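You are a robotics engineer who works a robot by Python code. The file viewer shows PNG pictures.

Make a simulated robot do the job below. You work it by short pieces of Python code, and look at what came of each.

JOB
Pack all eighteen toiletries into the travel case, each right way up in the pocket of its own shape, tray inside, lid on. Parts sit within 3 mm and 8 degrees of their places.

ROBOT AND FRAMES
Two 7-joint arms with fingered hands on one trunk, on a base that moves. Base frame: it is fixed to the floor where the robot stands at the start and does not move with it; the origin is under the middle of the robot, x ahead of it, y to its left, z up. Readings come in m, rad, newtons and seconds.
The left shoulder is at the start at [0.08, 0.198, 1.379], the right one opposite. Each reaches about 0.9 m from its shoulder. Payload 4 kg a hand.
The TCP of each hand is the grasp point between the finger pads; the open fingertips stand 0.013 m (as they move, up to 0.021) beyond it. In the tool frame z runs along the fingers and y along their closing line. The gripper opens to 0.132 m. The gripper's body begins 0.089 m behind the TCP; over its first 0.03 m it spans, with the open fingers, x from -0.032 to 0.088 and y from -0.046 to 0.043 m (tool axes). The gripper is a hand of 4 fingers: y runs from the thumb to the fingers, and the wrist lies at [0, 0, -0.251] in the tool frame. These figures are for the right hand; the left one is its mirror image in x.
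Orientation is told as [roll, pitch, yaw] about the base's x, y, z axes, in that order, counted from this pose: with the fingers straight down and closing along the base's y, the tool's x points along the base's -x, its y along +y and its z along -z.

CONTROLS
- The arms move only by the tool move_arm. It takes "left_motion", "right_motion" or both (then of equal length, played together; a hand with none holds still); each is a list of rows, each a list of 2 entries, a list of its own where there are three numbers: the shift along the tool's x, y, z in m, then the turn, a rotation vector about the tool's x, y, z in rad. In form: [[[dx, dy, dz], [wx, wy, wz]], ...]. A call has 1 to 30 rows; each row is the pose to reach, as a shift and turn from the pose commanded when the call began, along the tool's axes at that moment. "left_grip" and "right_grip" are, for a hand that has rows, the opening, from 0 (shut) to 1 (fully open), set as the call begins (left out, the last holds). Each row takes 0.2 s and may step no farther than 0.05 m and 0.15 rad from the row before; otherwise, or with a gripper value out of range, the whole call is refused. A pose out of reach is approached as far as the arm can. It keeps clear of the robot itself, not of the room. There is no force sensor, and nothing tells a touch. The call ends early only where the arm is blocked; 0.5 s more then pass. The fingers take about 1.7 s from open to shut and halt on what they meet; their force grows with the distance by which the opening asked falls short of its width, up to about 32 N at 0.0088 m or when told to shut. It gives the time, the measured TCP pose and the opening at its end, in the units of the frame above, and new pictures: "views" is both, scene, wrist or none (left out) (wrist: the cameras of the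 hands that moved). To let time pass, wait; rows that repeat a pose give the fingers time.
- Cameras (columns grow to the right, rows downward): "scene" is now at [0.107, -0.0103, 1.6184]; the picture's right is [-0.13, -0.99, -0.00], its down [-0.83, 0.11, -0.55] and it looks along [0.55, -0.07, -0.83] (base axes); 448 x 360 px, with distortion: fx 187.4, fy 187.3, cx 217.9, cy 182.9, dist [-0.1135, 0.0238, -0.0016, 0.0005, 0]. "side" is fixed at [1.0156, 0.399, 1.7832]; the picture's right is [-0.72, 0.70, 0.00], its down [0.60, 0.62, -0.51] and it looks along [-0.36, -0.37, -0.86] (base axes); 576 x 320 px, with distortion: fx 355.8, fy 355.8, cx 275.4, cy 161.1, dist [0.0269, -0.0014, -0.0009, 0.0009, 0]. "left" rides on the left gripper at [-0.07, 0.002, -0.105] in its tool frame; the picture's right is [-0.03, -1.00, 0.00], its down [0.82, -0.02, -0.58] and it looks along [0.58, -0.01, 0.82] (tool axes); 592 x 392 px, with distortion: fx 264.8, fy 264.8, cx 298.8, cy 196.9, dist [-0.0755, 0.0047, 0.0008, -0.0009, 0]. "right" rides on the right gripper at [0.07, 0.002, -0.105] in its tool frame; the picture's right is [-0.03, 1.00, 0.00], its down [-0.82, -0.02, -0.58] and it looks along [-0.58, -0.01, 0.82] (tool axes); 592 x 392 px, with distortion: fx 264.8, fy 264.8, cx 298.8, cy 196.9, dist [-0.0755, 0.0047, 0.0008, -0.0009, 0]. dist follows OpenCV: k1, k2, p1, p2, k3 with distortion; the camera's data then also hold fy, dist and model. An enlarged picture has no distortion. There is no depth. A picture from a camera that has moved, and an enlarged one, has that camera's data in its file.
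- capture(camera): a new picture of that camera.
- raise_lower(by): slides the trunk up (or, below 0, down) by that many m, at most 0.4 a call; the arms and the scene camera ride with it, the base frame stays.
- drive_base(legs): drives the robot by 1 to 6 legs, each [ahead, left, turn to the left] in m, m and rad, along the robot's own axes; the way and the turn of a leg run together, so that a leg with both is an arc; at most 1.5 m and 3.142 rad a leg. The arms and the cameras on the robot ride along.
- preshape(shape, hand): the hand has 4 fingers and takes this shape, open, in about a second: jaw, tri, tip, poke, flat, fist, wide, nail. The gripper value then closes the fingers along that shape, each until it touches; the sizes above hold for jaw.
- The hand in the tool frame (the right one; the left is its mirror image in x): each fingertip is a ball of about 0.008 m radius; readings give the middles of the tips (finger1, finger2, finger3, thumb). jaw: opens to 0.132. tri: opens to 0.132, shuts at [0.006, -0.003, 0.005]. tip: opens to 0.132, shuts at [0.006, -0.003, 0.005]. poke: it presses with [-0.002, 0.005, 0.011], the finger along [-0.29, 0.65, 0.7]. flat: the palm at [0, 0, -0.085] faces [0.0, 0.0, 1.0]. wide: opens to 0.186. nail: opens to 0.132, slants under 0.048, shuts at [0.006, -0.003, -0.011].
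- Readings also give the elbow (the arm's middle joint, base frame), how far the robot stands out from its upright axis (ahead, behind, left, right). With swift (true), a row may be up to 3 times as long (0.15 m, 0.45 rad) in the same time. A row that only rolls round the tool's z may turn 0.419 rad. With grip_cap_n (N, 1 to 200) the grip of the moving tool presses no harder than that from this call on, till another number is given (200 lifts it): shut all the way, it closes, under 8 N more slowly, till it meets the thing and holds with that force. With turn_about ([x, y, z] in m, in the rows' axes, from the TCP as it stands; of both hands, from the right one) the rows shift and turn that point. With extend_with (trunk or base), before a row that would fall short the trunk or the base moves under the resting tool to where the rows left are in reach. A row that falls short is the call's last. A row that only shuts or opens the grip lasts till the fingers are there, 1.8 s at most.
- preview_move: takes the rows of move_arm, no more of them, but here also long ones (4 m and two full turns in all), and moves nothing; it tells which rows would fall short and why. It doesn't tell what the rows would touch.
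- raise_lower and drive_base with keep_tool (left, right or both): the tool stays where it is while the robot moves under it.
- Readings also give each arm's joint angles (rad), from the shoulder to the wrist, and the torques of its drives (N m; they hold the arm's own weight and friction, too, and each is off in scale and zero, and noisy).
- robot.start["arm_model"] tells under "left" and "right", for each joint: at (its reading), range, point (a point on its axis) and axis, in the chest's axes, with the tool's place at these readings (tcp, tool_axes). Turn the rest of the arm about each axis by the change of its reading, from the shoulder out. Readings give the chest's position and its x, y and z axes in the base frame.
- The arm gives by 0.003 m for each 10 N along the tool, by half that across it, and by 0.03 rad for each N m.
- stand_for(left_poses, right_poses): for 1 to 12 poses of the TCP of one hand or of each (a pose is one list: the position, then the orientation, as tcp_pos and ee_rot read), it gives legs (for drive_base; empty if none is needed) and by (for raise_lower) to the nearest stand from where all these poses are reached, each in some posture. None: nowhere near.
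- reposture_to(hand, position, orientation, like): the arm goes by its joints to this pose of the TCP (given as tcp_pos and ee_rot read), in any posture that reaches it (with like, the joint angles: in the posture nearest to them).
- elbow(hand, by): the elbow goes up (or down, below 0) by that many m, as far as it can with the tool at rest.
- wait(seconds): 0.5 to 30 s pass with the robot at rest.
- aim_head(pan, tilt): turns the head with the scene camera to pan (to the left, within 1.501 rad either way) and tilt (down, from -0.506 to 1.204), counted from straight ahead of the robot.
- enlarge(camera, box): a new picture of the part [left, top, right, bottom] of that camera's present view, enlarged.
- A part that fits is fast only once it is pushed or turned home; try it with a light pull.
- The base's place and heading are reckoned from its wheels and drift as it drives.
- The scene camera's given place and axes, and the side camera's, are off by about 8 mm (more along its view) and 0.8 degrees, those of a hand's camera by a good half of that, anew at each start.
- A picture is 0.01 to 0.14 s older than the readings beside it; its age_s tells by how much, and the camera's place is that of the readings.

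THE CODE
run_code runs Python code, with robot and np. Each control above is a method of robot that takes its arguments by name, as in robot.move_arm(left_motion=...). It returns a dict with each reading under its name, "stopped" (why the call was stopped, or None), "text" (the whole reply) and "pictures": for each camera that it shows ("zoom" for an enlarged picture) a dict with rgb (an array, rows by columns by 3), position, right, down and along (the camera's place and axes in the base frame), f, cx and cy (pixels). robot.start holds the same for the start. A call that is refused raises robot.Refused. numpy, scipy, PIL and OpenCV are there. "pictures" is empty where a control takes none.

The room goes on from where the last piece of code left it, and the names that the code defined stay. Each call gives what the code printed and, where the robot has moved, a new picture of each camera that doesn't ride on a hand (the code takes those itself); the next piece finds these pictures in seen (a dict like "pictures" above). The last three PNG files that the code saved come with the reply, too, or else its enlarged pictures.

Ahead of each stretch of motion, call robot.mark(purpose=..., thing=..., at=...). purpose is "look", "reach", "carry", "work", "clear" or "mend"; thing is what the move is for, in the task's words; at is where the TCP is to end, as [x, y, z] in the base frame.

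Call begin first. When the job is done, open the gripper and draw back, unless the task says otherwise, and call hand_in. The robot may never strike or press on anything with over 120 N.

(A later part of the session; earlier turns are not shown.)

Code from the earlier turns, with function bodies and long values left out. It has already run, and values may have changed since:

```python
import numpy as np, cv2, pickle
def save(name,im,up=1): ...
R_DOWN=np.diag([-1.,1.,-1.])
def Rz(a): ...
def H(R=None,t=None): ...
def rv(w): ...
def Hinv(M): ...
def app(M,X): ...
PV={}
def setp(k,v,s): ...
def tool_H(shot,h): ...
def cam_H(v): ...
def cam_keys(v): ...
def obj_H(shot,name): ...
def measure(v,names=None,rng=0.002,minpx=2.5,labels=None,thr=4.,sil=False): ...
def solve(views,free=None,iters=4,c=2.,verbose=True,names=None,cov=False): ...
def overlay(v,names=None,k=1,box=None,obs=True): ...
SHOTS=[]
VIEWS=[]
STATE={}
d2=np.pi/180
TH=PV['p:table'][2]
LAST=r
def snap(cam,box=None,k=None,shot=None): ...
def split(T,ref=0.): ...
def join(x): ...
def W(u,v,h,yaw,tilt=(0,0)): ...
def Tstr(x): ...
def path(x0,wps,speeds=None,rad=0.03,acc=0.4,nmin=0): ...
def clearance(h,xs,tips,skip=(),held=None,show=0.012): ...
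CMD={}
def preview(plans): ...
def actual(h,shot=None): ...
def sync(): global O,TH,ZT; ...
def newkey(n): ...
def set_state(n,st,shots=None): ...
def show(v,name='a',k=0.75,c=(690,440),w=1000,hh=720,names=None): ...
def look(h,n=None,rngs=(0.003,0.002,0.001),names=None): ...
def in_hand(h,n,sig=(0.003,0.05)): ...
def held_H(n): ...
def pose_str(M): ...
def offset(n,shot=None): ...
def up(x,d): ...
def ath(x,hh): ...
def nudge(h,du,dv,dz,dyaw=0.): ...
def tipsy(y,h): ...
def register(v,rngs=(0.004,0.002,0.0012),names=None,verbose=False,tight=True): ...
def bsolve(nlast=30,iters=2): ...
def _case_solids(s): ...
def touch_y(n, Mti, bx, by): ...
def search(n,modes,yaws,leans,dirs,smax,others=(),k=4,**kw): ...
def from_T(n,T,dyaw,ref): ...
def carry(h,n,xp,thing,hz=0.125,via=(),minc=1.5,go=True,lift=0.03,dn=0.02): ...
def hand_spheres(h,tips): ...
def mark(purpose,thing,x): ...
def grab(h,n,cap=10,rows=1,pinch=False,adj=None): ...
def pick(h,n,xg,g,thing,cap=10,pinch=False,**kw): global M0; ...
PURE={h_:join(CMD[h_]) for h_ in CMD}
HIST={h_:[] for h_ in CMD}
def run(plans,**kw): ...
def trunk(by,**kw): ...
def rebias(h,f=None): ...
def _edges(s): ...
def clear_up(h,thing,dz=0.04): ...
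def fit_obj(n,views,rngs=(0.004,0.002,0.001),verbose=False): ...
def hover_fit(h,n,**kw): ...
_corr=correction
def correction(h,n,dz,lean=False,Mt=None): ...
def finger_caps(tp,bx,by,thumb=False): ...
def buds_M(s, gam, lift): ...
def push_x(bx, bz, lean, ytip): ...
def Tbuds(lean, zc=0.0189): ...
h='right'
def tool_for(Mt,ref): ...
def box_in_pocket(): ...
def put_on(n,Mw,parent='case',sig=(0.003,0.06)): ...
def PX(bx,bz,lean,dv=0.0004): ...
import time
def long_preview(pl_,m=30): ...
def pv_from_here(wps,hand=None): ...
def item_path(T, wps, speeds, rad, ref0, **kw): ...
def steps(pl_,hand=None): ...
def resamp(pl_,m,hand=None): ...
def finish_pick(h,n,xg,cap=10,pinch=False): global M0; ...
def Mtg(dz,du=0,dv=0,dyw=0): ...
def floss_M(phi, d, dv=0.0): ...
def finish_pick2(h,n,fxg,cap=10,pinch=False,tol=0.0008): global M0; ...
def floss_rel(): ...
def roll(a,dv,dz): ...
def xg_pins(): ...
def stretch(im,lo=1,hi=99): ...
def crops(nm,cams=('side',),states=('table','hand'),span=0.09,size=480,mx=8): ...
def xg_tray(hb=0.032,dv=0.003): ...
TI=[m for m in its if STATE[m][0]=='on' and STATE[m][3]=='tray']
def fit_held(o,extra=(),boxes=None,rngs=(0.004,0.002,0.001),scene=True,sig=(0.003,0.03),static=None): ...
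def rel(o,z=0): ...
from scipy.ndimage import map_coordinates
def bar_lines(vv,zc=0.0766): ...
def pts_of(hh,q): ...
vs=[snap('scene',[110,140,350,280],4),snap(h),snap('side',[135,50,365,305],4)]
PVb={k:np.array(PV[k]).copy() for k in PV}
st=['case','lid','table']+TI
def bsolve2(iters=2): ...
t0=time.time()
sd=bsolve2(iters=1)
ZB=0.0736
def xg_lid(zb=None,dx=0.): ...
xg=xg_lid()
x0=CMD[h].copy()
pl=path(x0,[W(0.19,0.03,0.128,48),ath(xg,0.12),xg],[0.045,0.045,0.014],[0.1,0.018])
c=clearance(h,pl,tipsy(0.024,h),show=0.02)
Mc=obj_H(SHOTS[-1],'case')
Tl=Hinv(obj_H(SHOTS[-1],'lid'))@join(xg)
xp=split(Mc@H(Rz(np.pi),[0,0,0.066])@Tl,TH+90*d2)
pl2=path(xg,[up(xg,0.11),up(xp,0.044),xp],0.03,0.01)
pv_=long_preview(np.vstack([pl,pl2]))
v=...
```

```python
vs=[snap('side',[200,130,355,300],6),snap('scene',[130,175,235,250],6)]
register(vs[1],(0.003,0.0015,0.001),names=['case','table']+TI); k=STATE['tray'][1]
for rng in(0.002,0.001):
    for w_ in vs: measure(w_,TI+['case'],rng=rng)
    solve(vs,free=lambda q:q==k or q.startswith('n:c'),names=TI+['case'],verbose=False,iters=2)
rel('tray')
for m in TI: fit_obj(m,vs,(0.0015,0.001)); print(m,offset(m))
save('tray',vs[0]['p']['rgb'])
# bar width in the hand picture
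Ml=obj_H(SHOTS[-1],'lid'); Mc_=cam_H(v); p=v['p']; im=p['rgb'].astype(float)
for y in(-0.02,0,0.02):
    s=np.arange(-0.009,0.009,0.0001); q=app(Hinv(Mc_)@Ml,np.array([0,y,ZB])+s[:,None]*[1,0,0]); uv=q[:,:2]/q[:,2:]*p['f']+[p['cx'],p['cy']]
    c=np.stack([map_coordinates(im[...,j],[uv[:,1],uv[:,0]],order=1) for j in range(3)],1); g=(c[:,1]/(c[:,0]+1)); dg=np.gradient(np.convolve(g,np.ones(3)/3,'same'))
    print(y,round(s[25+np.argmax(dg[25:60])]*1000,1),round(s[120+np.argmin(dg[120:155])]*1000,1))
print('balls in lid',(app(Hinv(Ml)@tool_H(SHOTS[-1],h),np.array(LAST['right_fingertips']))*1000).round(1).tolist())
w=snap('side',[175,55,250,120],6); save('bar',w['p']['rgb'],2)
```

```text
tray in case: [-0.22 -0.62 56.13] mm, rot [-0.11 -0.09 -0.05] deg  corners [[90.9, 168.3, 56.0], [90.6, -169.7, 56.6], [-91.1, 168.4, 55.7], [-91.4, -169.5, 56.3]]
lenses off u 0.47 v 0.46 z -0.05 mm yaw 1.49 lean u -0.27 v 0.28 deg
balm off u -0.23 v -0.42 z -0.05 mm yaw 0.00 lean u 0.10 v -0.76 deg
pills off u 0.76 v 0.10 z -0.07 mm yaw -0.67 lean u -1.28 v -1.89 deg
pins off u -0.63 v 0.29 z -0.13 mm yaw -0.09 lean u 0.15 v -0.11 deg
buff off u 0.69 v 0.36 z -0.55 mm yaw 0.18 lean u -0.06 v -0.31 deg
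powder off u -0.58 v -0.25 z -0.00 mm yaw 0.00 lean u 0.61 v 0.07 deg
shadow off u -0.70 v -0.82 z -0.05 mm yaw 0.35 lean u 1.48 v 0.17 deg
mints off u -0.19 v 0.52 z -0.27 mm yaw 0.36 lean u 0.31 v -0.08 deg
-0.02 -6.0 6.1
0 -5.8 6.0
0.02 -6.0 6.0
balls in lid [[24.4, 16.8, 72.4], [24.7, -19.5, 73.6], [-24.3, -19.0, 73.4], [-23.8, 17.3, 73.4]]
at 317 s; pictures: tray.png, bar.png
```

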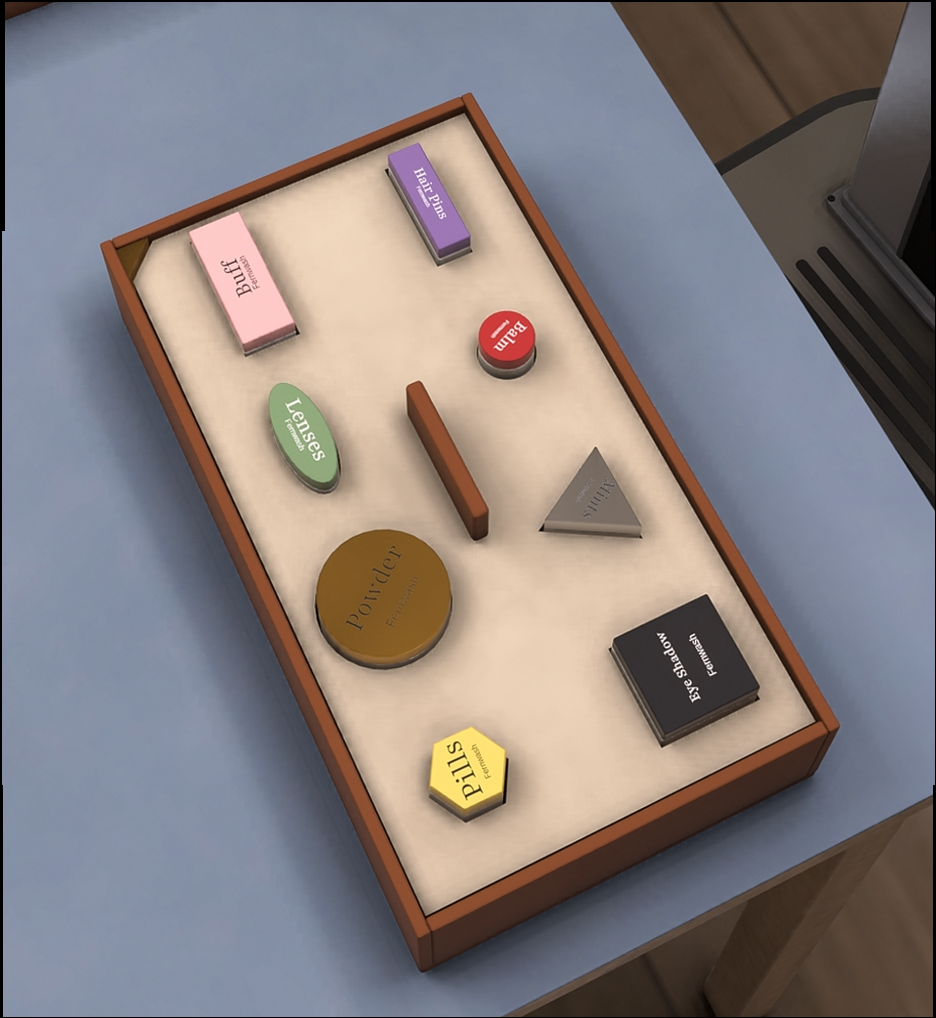

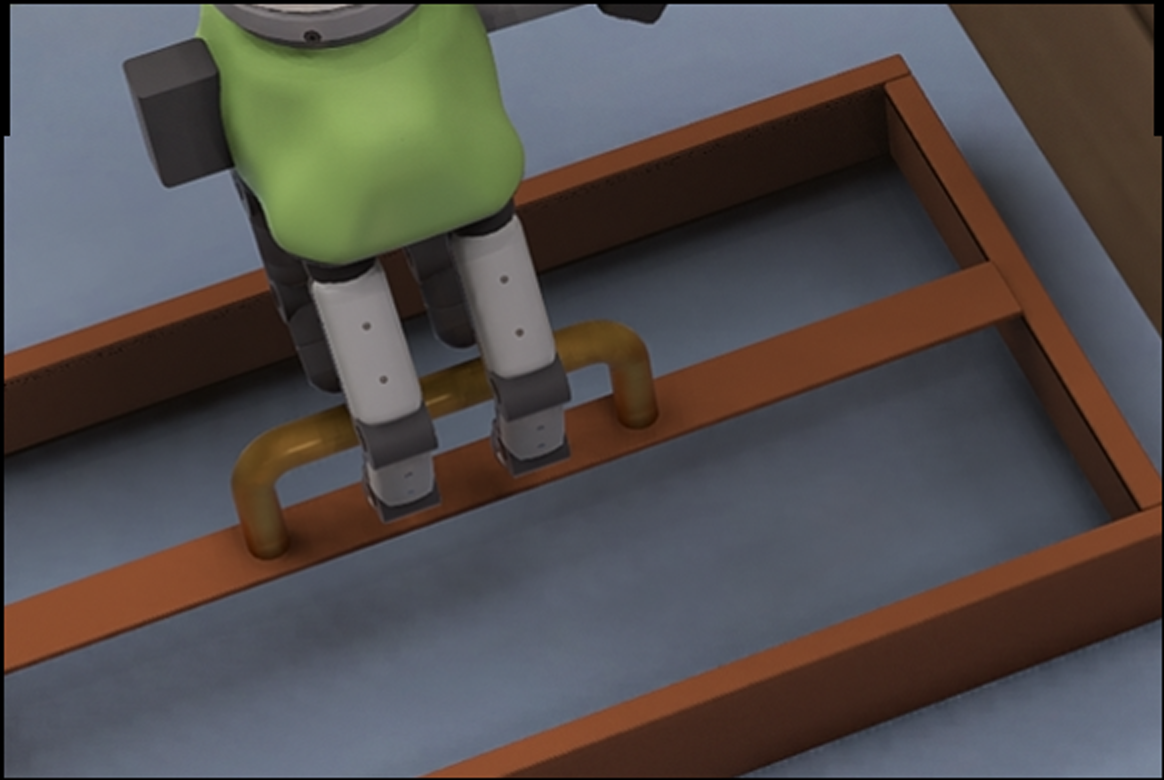

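```python
r=run({h:[CMD[h]]},grip={h:0.},cap=200,check=False); t_=np.array(r['right_fingertips']); print((t_*1000).round(1).tolist())
v=look(h); M0=obj_H(SHOTS[-1],'lid'); in_hand(h,'lid')
def fit_lid(boxes,sbox,rngs=(0.004,0.002,0.001),static=None,sig=(0.003,0.03)):
    o='lid'; M=held_H(o); k=newkey(o); setp(k,np.zeros(6),[sig[0]]*3+[sig[1]]*3); set_state(o,('hand',k,M,h))
    vs=[snap(h),snap('side',boxes,5),snap('scene',sbox,4.5)]
    st=static or (['case','table']+TI)
    register(vs[2],(0.003,0.0015),names=st)
    nzk=[q for w in vs for q in cam_keys(w) if not q.startswith(('m:','stand'))]
    for rng in rngs:
        for w in vs: measure(w,[o]+st,rng=rng)
        sd=solve(vs,free=lambda q:q==k or q in nzk,names=[o]+st,verbose=False,iters=2,cov=True)
    print('sd',(sd[k]*1000).round(2),'n',[len(w['obs'].get(o,{'idx':[]})['idx']) for w in vs])
    print('in-hand change',pose_str(Hinv(M)@held_H(o)),'act-cmd',((actual(h)-CMD[h])*1000).round(1))
    print('balls in lid',(app(Hinv(held_H(o)),np.array(LAST['right_fingertips']))*1000).round(1).tolist())
    return vs
vs=fit_lid([135,45,350,300],[110,140,350,280]); print('moved by grip',pose_str(Hinv(M0)@obj_H(SHOTS[-1],'lid')))
if np.abs(t_[:,1]).min()>0.009:
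    x0=CMD[h].copy(); mark('carry','lid',xp)
    r=run({h:np.array([up(x0,z) for z in(0.004,0.014,0.031,0.052,0.074,0.092,0.103,0.107)])})
    vs=fit_lid([115,25,350,300],[110,140,380,280],rngs=(0.008,0.004,0.002,0.001)); print(pose_str(Hinv(M0)@obj_H(SHOTS[-1],'lid')))
save('a',overlay(vs[1],['lid','case'],0.8)); save('b',overlay(vs[0],['lid','case'],0.7))
```

```text
right n=1 t=319.3 at [ 0.216  -0.2     0.0779 -0.32    0.      0.    ] read-cmd [ 0.4 -1.1 -0.1 -1.8 -1.3 -0.6] w 0.0087 chest 1.3924
[[17.6, 11.0, 4.6], [-17.8, 10.7, 3.7], [-17.9, -9.3, 4.1], [18.7, -9.9, 4.1]]
nz [-0.   0.9  1.9  1.9 -0.1  0.6] act-cmd [ 0.7 -0.3 -2.  -2.3 -3.1 -0.1]
sd [0.09 0.51 0.1  1.46 1.48 1.22] n [39, 186, 112]
in-hand change [ 0.02 -0.51  0.2 ] mm, rot [-0.31  0.09 -0.04] deg act-cmd [ 0.8  0.  -1.2 -2.2 -1.5 -1.6]
balls in lid [[10.8, 16.9, 71.2], [10.5, -18.5, 71.9], [-9.5, -18.5, 71.5], [-10.1, 18.1, 71.7]]
moved by grip [ 0.51 -0.6   1.03] mm, rot [-0.36 -0.02 -0.04] deg
right n=8 t=321.9 at [ 0.216  -0.2     0.1849 -0.32    0.      0.    ] read-cmd [ 0.2  0.2  0.7 -1.8 -1.3 -0.6] w 0.0087 chest 1.3924
sd [0.08 0.47 0.1  1.33 1.15 1.18] n [39, 189, 110]
in-hand change [-0.01  0.41 -0.29] mm, rot [-0.37  0.27 -0.03] deg act-cmd [ 0.4  0.1  0.1 -2.  -1.3 -2.3]
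balls in lid [[10.5, 16.1, 71.6], [10.2, -19.3, 72.1], [-9.8, -19.4, 71.7], [-10.4, 17.2, 72.0]]
[  0.5    0.21 109.02] mm, rot [-0.76  0.22 -0.06] deg
at 322 s; pictures: scene, side, a.png, b.png
```

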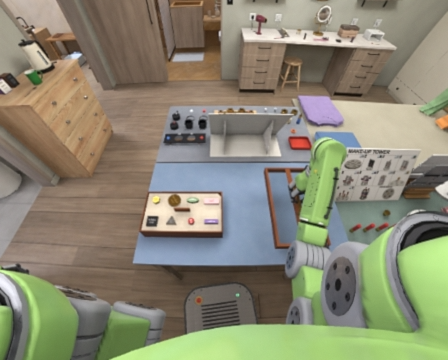

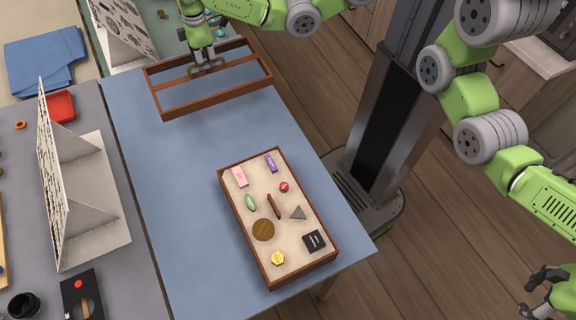

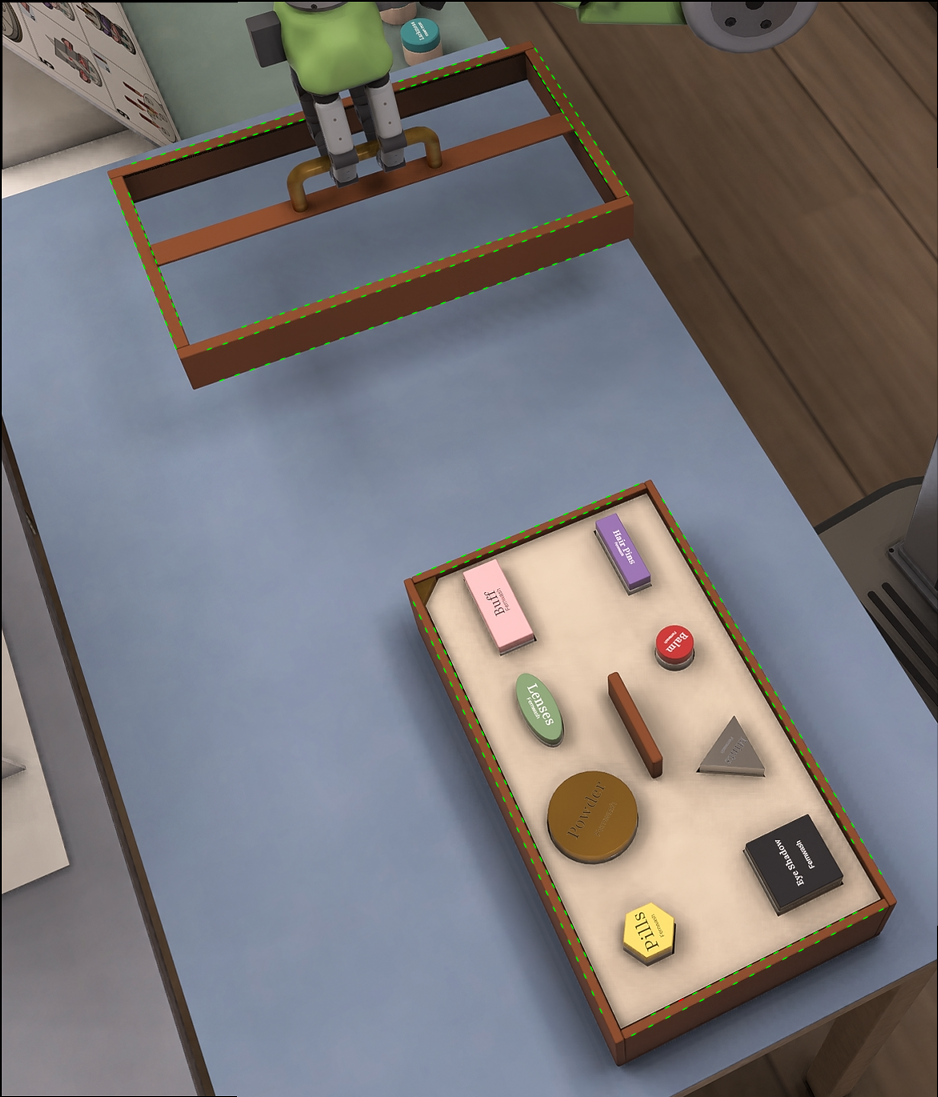

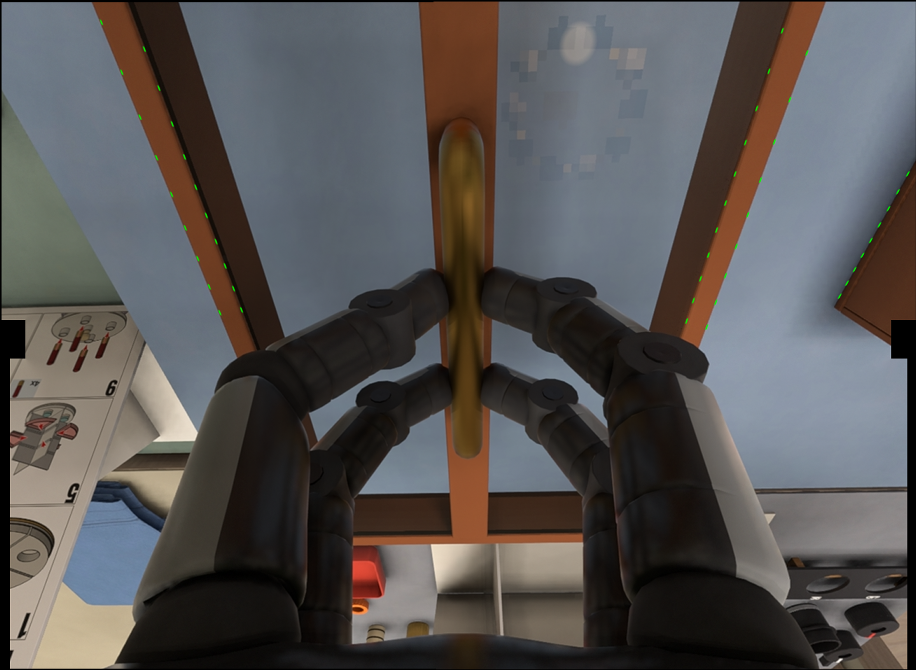

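```python
Mc=obj_H(SHOTS[-1],'case'); ML=lambda z,du=0,dv=0: Mc@H(Rz(np.pi),[du,dv,z])
xc=split(ML(0.081)@Hinv(held_H('lid')),TH+90*d2); print(Tstr(xc))
x0=CMD[h].copy(); xa=up(xc,0.031); xm=(x0+xa)/2+np.r_[Rz(TH)@[0.02,0,0.004],0,0,0]
pl=path(x0,[xm,xa,xc],[0.036,0.036,0.012],rad=[0.1,0.008],acc=0.3); print(len(pl),[a.max() for a in steps(pl)])
a_,b_=PV['s:lid'][:2]/2
for x in pl[-7:]:
    Dl=Hinv(Mc)@join(x)@held_H('lid'); print(pose_str(Dl),round(app(Dl,np.array([[a_,b_,0],[a_,-b_,0],[-a_,b_,0],[-a_,-b_,0]]))[:,2].min()*1000,1))
pv_=preview({h:pl}); print(pv_.split('\n')[0])
```

```text
[ 0.2144  0.275   0.157  90.04   -0.52    0.37  ]
18 [np.float64(0.119), np.float64(0.036)]
[  8.34 -98.77 113.02] mm, rot [ -0.31  -0.1  161.15] deg 112.3
[  5.34 -63.31 112.65] mm, rot [ -0.22  -0.06 167.92] deg 112.2
[  2.44 -28.91 112.3 ] mm, rot [ -0.11  -0.03 174.49] deg 112.1
[  0.39  -4.65 111.6 ] mm, rot [ -0.02  -0.   179.11] deg 111.6
[ 0.   -0.   99.48] mm, rot [   0.    0. -180.] deg 99.5
[ 0.   -0.   87.57] mm, rot [   0.    0. -180.] deg 87.6
[ 0. -0. 81.] mm, rot [   0.    0. -180.] deg 81.0
every row is in reach
at 322 s; pictures: scene, side
```

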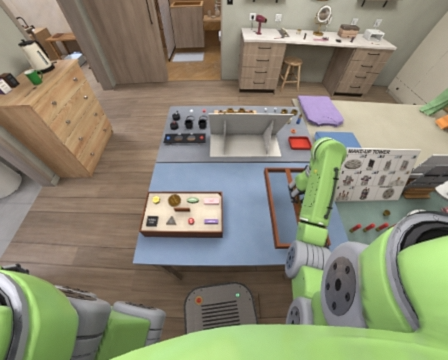

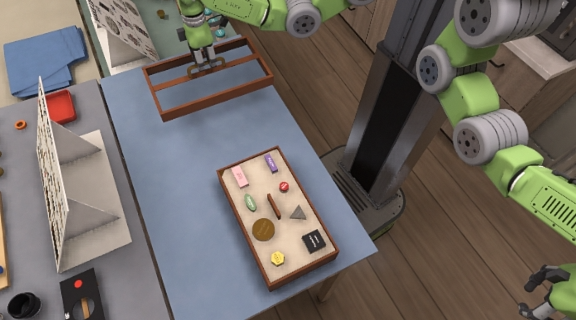

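```python
xc=split(ML(0.082)@Hinv(held_H('lid')),TH+90*d2); xa=up(xc,0.03); xb=xa+(xm-xa)*0.16
pl=path(x0,[xm,xb,xa,xc],[0.036,0.036,0.018,0.011],rad=[0.1,0.01,0.008],acc=0.3); print(len(pl),steps(pl)[1])
run({h:pl})
vs=fit_lid([190,105,370,305],[110,160,260,260],static=['case','table']+TI); D,C=rel('lid')
save('a',overlay(vs[1],['lid','case'],1)); save('b',overlay(vs[0],['lid','case']+TI,0.7)); save('c',overlay(vs[2],['lid','case'],1.5))
```

```text
19 [0.006 0.018 0.03  0.035 0.035 0.035 0.035 0.035 0.035 0.035 0.035 0.035 0.035 0.029 0.019 0.017 0.011 0.011 0.006]
right n=19 t=326.7 at [ 0.2144  0.275   0.158  90.04   -0.52    0.37  ] read-cmd [ 1.4  0.6  0.2 -4.9  3.8  2.7] w 0.0089 chest 1.3944
sd [0.05 0.11 0.1  1.18 1.51 0.75] n [39, 134, 81]
in-hand change [-0.58 -0.45  0.96] mm, rot [-1.61  0.02  0.12] deg act-cmd [ 3.  -0.2 -0.3 -3.5  2.9  2. ]
balls in lid [[9.6, 14.7, 70.8], [9.9, -21.3, 71.0], [-9.3, -20.9, 70.1], [-9.8, 15.6, 71.6]]
lid in case: [ 3.3   1.38 82.63] mm, rot [  0.22  -2.72 179.89] deg  corners [[-98.8, -178.1, 77.5], [-98.2, 181.1, 88.3], [104.8, -178.4, 77.0], [105.4, 180.8, 87.8]]
at 327 s; pictures: scene, side, a.png, b.png, c.png
```

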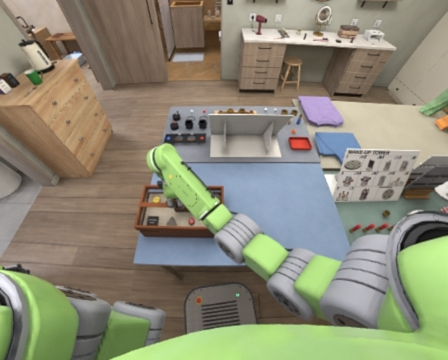

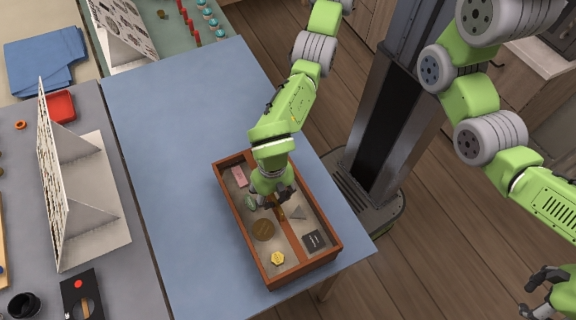

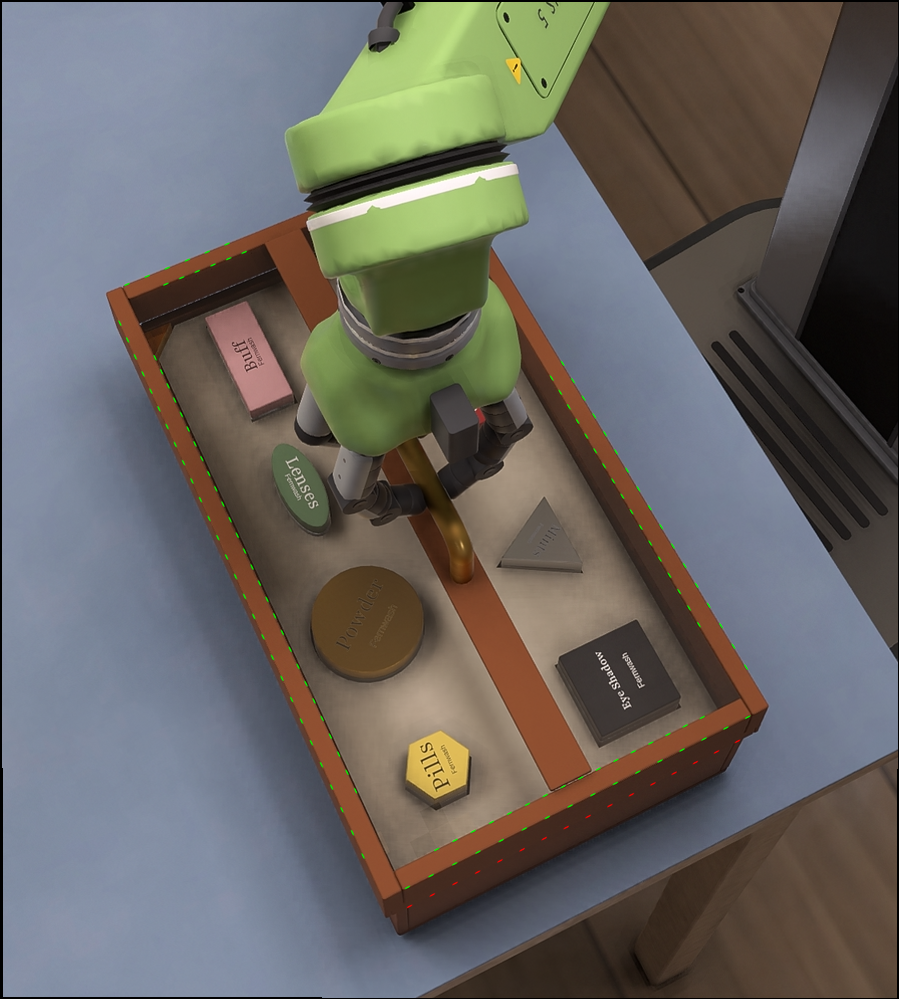

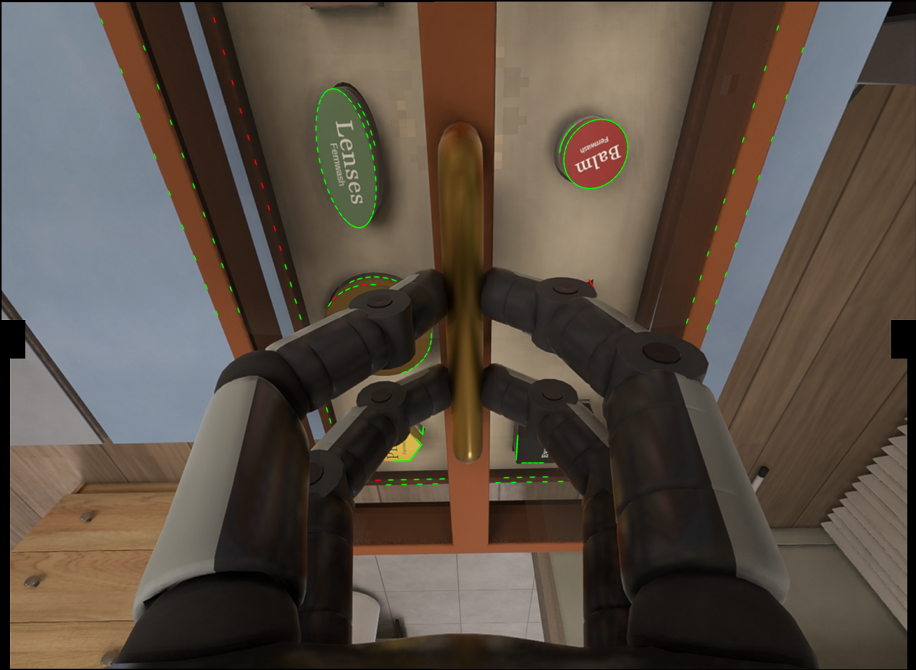

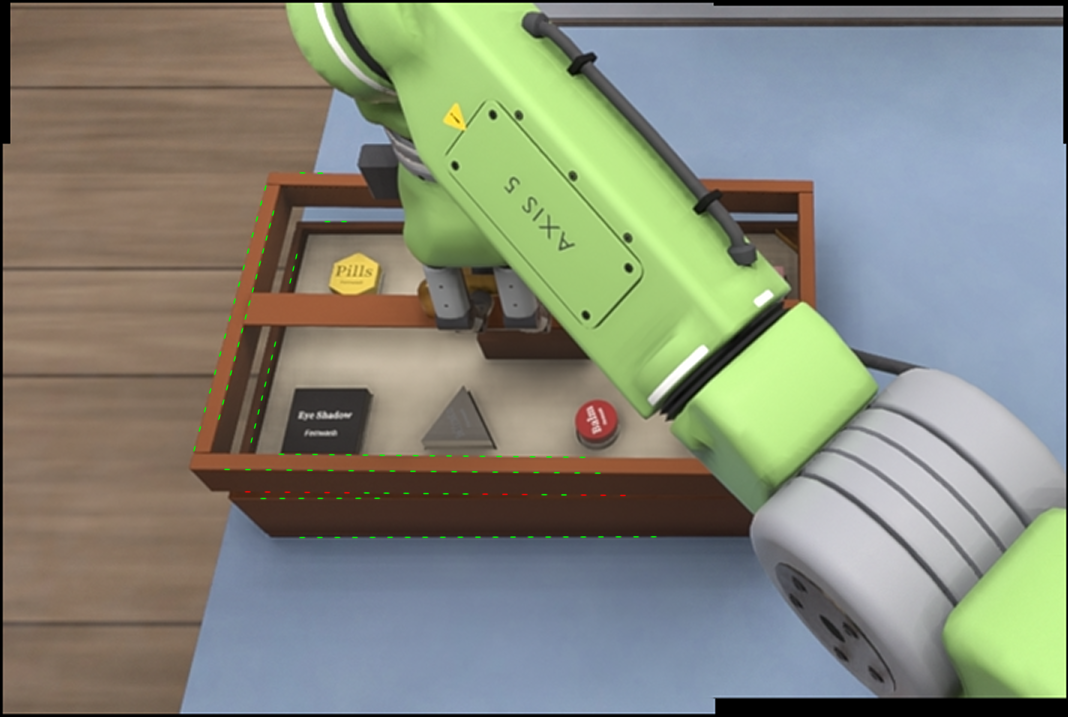

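```python
def MLp(z,du=0,dv=0,pitch=0): return Mc@H(rv([pitch*d2,0,0])@Rz(np.pi),[du,dv,z])
xc=_corr(h,'lid',0,True,MLp(0.0795,0,-0.0003,-0.35)); print(((xc-CMD[h])*1000).round(2))
run({h:np.array([CMD[h]+(xc-CMD[h])*np.array([a,a,b,a,a,a]) for a,b in[(0.6,0.3),(1,1)]])})
vs=fit_lid([190,105,370,305],[110,160,260,260],static=['case','table']+TI); D,C=rel('lid')
save('a',overlay(vs[1],['lid','case'],1))
```

```text
[ -2.99   2.07  -3.21   1.38 -35.29   8.95]
right n=2 t=327.6 at [ 0.2109  0.276   0.1548 90.12   -2.55    0.89  ] read-cmd [ 1.3 -0.9 -1.1 -6.3 -0.1 -0.6] w 0.0089 chest 1.3944
sd [0.05 0.11 0.09 1.22 1.5  0.74] n [39, 134, 72]
in-hand change [-0.09 -0.32  0.22] mm, rot [-0.14  0.2   0.07] deg act-cmd [ 2.3  0.1  0.1 -5.   1.5 -1.4]
balls in lid [[9.4, 14.9, 70.6], [9.7, -21.2, 70.8], [-9.5, -20.8, 69.8], [-10.0, 15.8, 71.3]]
lid in case: [-0.45  0.06 80.11] mm, rot [ -0.65   0.37 179.99] deg  corners [[-102.3, -179.6, 80.1], [-102.2, 179.8, 78.6], [101.3, -179.6, 81.6], [101.4, 179.7, 80.1]]
at 328 s; pictures: scene, side, a.png
```

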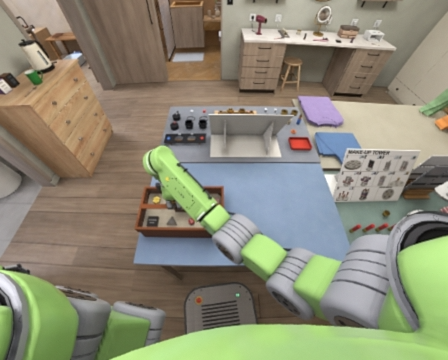

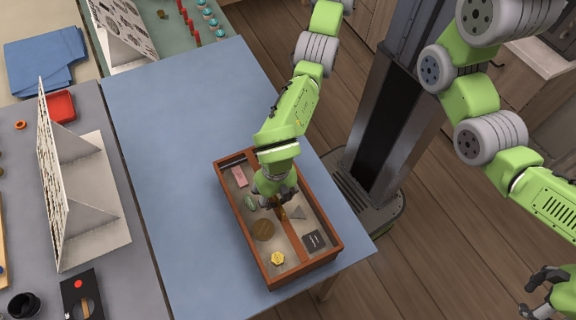

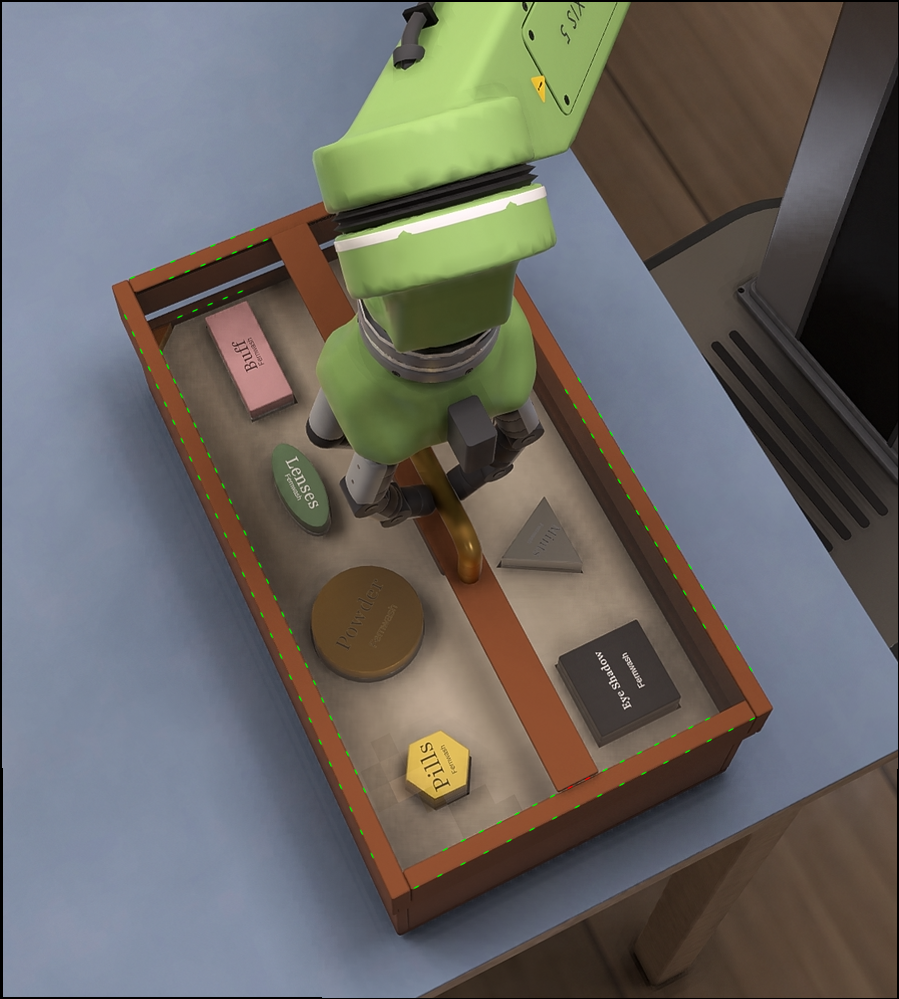

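```python
xc=_corr(h,'lid',0,False,MLp(0.0712,0,-0.0001,0)); print(((xc-CMD[h])*1000).round(2))
run({h:np.array([CMD[h]+(xc-CMD[h])*np.array([a,a,b,a,a,a]) for a,b in[(1,0.25),(1,0.62),(1,1)]])})
vs=fit_lid([190,105,370,305],[110,160,260,260],static=['case','table']+TI); D,C=rel('lid'); print(LAST['right_joint torques'])
save('a',overlay(vs[1],['lid','case'],1)); save('b',overlay(vs[0],['lid','case']+TI,0.7))
```

```text
[ 0.38 -0.3  -8.91  0.39  0.   -0.  ]
right n=3 t=328.5 at [ 0.2113  0.2758  0.1459 90.14   -2.55    0.89  ] read-cmd [ 1.8 -1.  -0.8 -6.7 -1.1 -0.3] w 0.0089 chest 1.3945
sd [0.05 0.11 0.09 1.24 1.46 0.73] n [39, 134, 72]
in-hand change [ 0.13 -0.05  0.13] mm, rot [-0.18 -0.04 -0.  ] deg act-cmd [ 2.1 -0.5  0.1 -5.3  0.6 -0.8]
balls in lid [[9.4, 14.7, 70.6], [9.6, -21.4, 70.6], [-9.0, -20.8, 70.0], [-10.0, 15.6, 71.3]]
lid in case: [-0.17 -0.77 71.35] mm, rot [ -0.55   0.17 179.99] deg  corners [[-102.0, -180.4, 71.1], [-101.9, 178.9, 70.4], [101.6, -180.5, 72.3], [101.6, 178.9, 71.6]]
[-1.56, 16.47, 13.99, 7.12, -0.13, -0.22, -0.09]
at 329 s; pictures: scene, side, a.png, b.png
```

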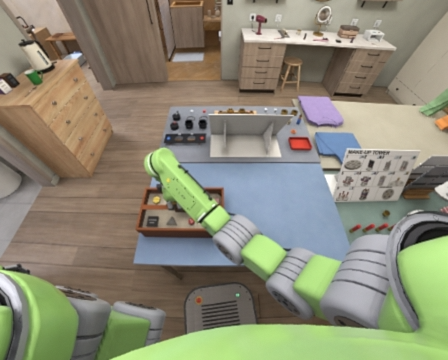

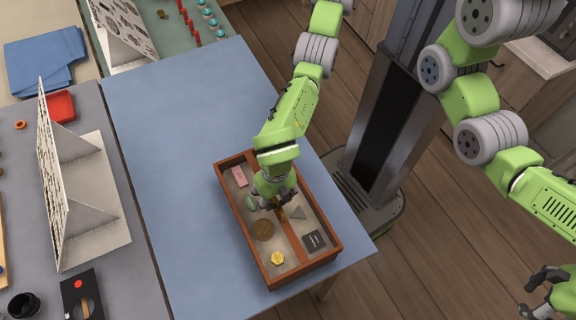

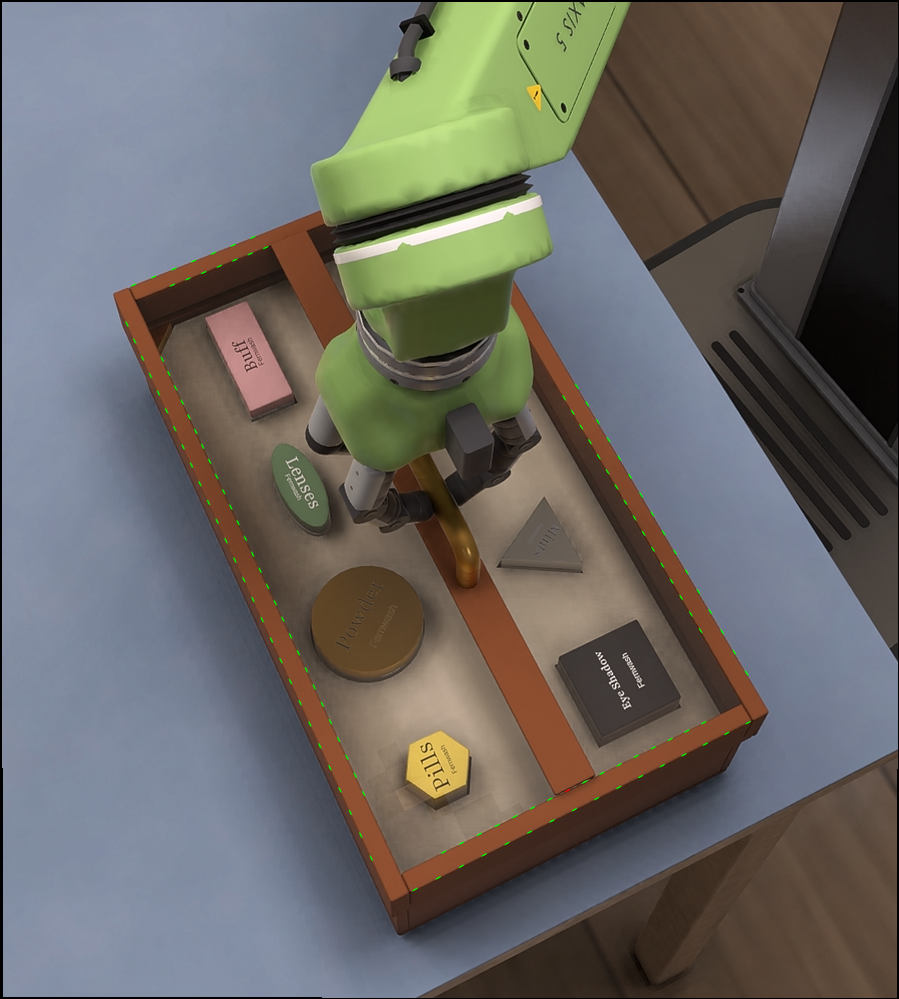

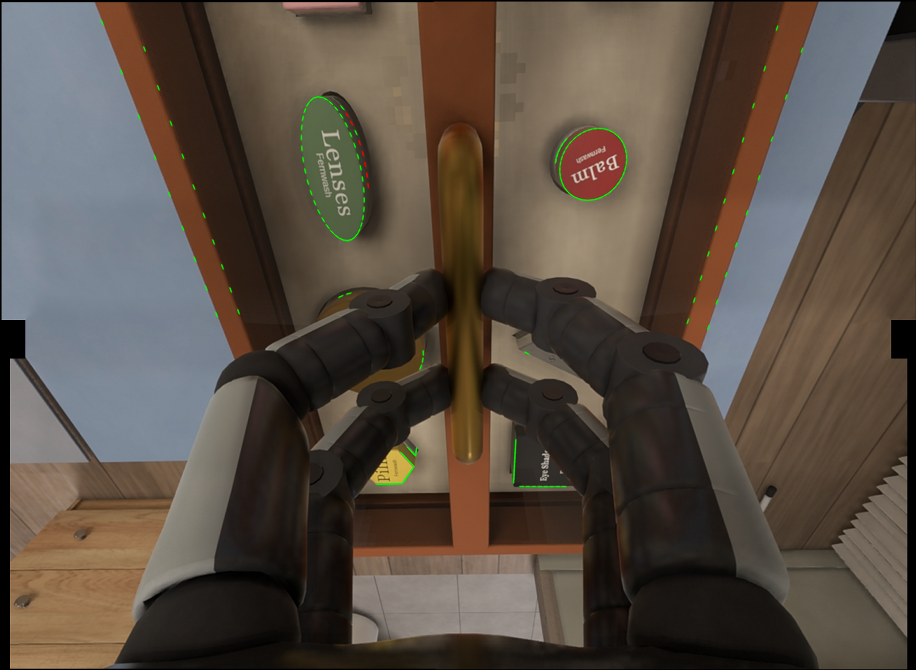

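```python
mark('work','lid',nudge(h,0,0,-8))
tq1=np.array(LAST['right_joint torques'])
run({h:np.array([nudge(h,0.1,0.4,-2.5),nudge(h,0.1,0.6,-5),nudge(h,0.1,0.6,-7),nudge(h,0.1,0.6,-8)])})
vs=fit_lid([190,105,370,305],[110,160,260,260],static=['case','table']+TI); D,C=rel('lid'); print(np.array(LAST['right_joint torques'])-tq1)
save('a',overlay(vs[1],['lid','case'],1)); save('b',overlay(vs[0],['lid','case']+TI,0.7))
```

```text
right n=4 t=329.8 at [ 0.2114  0.2764  0.1379 90.14   -2.55    0.89  ] read-cmd [ 0.6 -0.3  2.9 -6.6 -1.7 -2.2] w 0.0090 chest 1.3949
sd [0.05 0.11 0.09 1.25 1.44 0.73] n [39, 133, 70]
in-hand change [ 0.31 -0.13  0.58] mm, rot [-0.11 -0.3   0.04] deg act-cmd [ 2.3  0.3  3.1 -5.7  0.4 -2.4]
balls in lid [[9.3, 14.2, 70.8], [9.6, -21.4, 69.9], [-9.0, -20.8, 69.4], [-10.0, 15.6, 70.8]]
lid in case: [-0.29  0.81 66.91] mm, rot [   0.23    0.03 -179.99] deg  corners [[-102.0, -178.9, 66.6], [-102.1, 180.5, 66.7], [101.5, -178.8, 67.1], [101.5, 180.5, 67.2]]
[ 0.48 -3.96 -2.42 -1.41  0.07  0.05 -0.09]
at 330 s; pictures: scene, side, a.png, b.png
```

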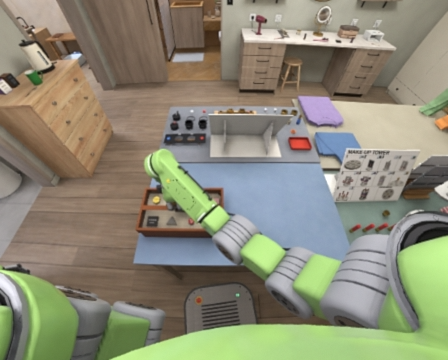

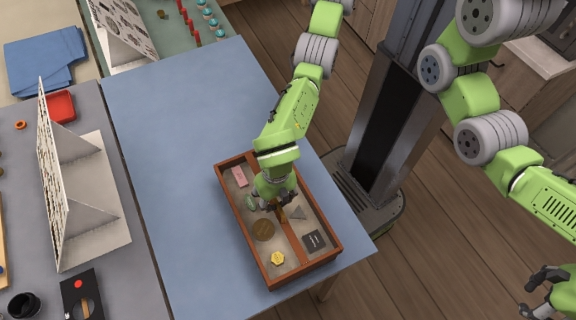

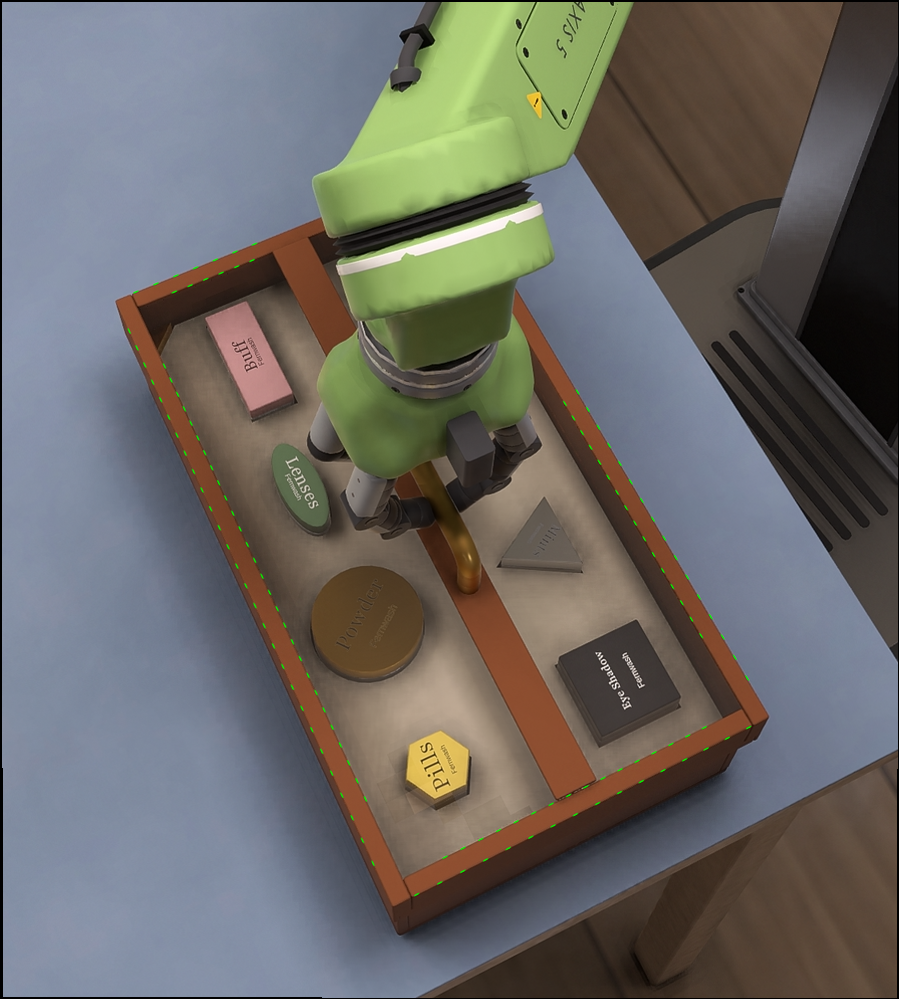

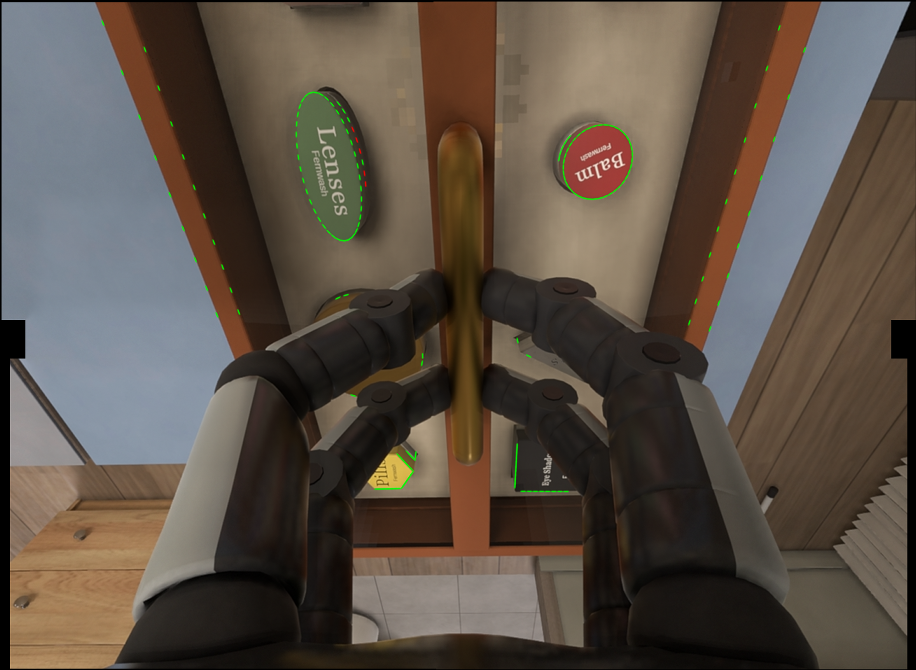

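```python
x_seat=CMD[h].copy()
r=run({h:np.array([up(x_seat,-0.003),up(x_seat,-0.0058)])})
vs=fit_lid([190,105,370,305],[110,160,260,260],static=['case','table']+TI); D,C=rel('lid'); print(np.array(LAST['right_joint torques'])-tq1)
save('b',overlay(vs[0],['lid','case']+TI,0.7))
```

```text
right n=2 t=330.7 at [ 0.2114  0.2764  0.1321 90.14   -2.55    0.89  ] read-cmd [ 0.4  0.3 -0.  -7.7 -0.1  2.6] w 0.0069 chest 1.3945
sd [0.08 0.2  0.17 2.02 2.03 1.03] n [16, 119, 13]
in-hand change [-0.98  0.24  3.21] mm, rot [-1.32 -1.    0.17] deg act-cmd [  0.3   0.3   0.3 -10.2  -1.6   2.1]
balls in lid [[3.1, 12.9, 71.3], [7.6, -23.2, 67.5], [-1.1, -23.3, 67.9], [-4.5, 14.2, 69.9]]
lid in case: [-1.43 -0.35 61.54] mm, rot [  1.65  -1.81 179.9 ] deg  corners [[-103.5, -179.9, 59.8], [-102.9, 179.4, 67.0], [100.0, -180.1, 56.1], [100.6, 179.2, 63.3]]
[ 1.23 -0.67 -0.01  0.1  -0.17  0.03 -0.05]
at 331 s; pictures: scene, side, b.png
```

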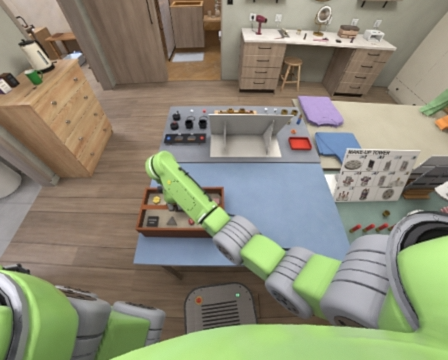

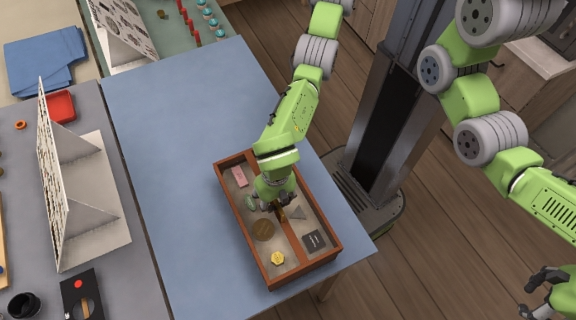

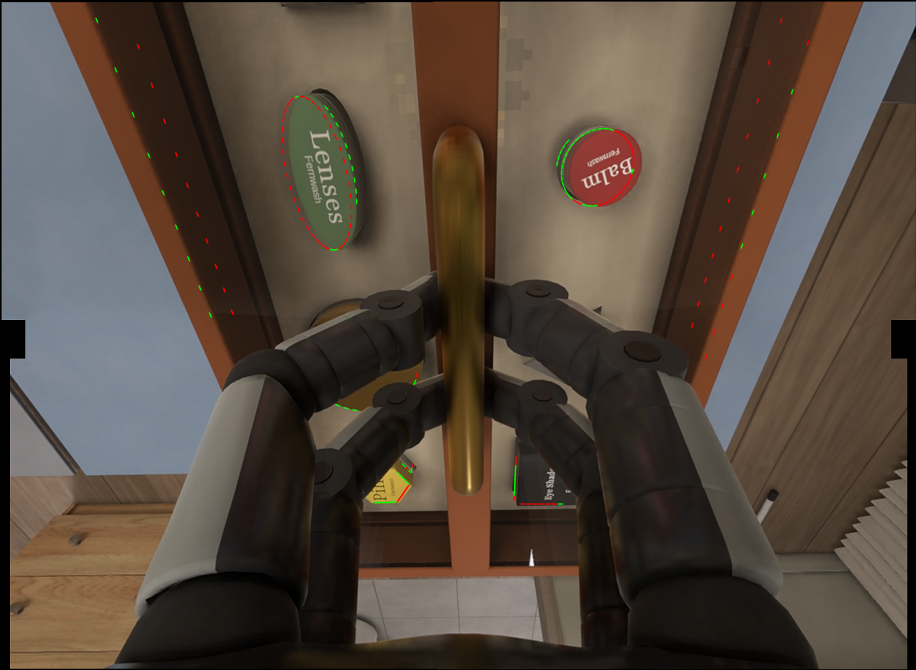

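```python
def fit_lid_free(vs=None,z0=0.0669,rngs=(0.003,0.002,0.001)):
    put_on('lid',ML(z0),'case',sig=(0.003,0.02)); k=STATE['lid'][1]
    if vs is None: vs=[snap(h),snap('side',[190,105,370,305],5),snap('scene',[110,160,260,260],4.5)]
    st=['case','table']+TI
    nzk=[q for w in vs for q in cam_keys(w) if not q.startswith(('m:','stand'))]
    for q in nzk: PV[q]=np.zeros(6)
    for rng in rngs:
        for w in vs: measure(w,['lid']+st,rng=rng)
        sd=solve(vs,free=lambda q:q==k or q in nzk,names=['lid']+st,verbose=False,iters=2,cov=True)
    print('sd',(sd[k]*1000).round(2),'n',[len(w['obs'].get('lid',{'idx':[]})['idx']) for w in vs],'act-cmd',((actual(h)-CMD[h])*1000).round(1))
    print('balls in lid',(app(Hinv(obj_H(SHOTS[-1],'lid'))@tool_H(SHOTS[-1],h),np.array(LAST['right_fingertips']))*1000).round(1).tolist())
    rel('lid'); return vs
vs=fit_lid_free(vs)
print(LAST['right_fingertips'])
save('a',overlay(vs[1],['lid','case'],1)); save('b',overlay(vs[0],['lid','case']+TI,0.7)); save('c',overlay(vs[2],['lid','case'],1.5))
```

```text
sd [0.09 0.1  0.17 1.39 2.06 0.61] n [19, 132, 71] act-cmd [  0.7   0.4   0.1 -10.4  -3.4   1.5]
balls in lid [[3.3, 14.5, 60.7], [7.8, -21.8, 58.1], [-0.9, -21.8, 58.3], [-4.3, 15.7, 59.2]]
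lid in case: [-0.17 -0.81 71.56] mm, rot [  0.79   1.21 179.92] deg  corners [[-102.2, -180.3, 74.9], [-101.7, 179.0, 70.0], [101.4, -180.6, 73.1], [101.8, 178.7, 68.2]]
[[0.0181, 0.0009, 0.0006], [-0.0182, 0.0058, 0.0018], [-0.0183, -0.0029, 0.0016], [0.0192, -0.0067, 0.0022]]
at 331 s; pictures: a.png, b.png, c.png
```

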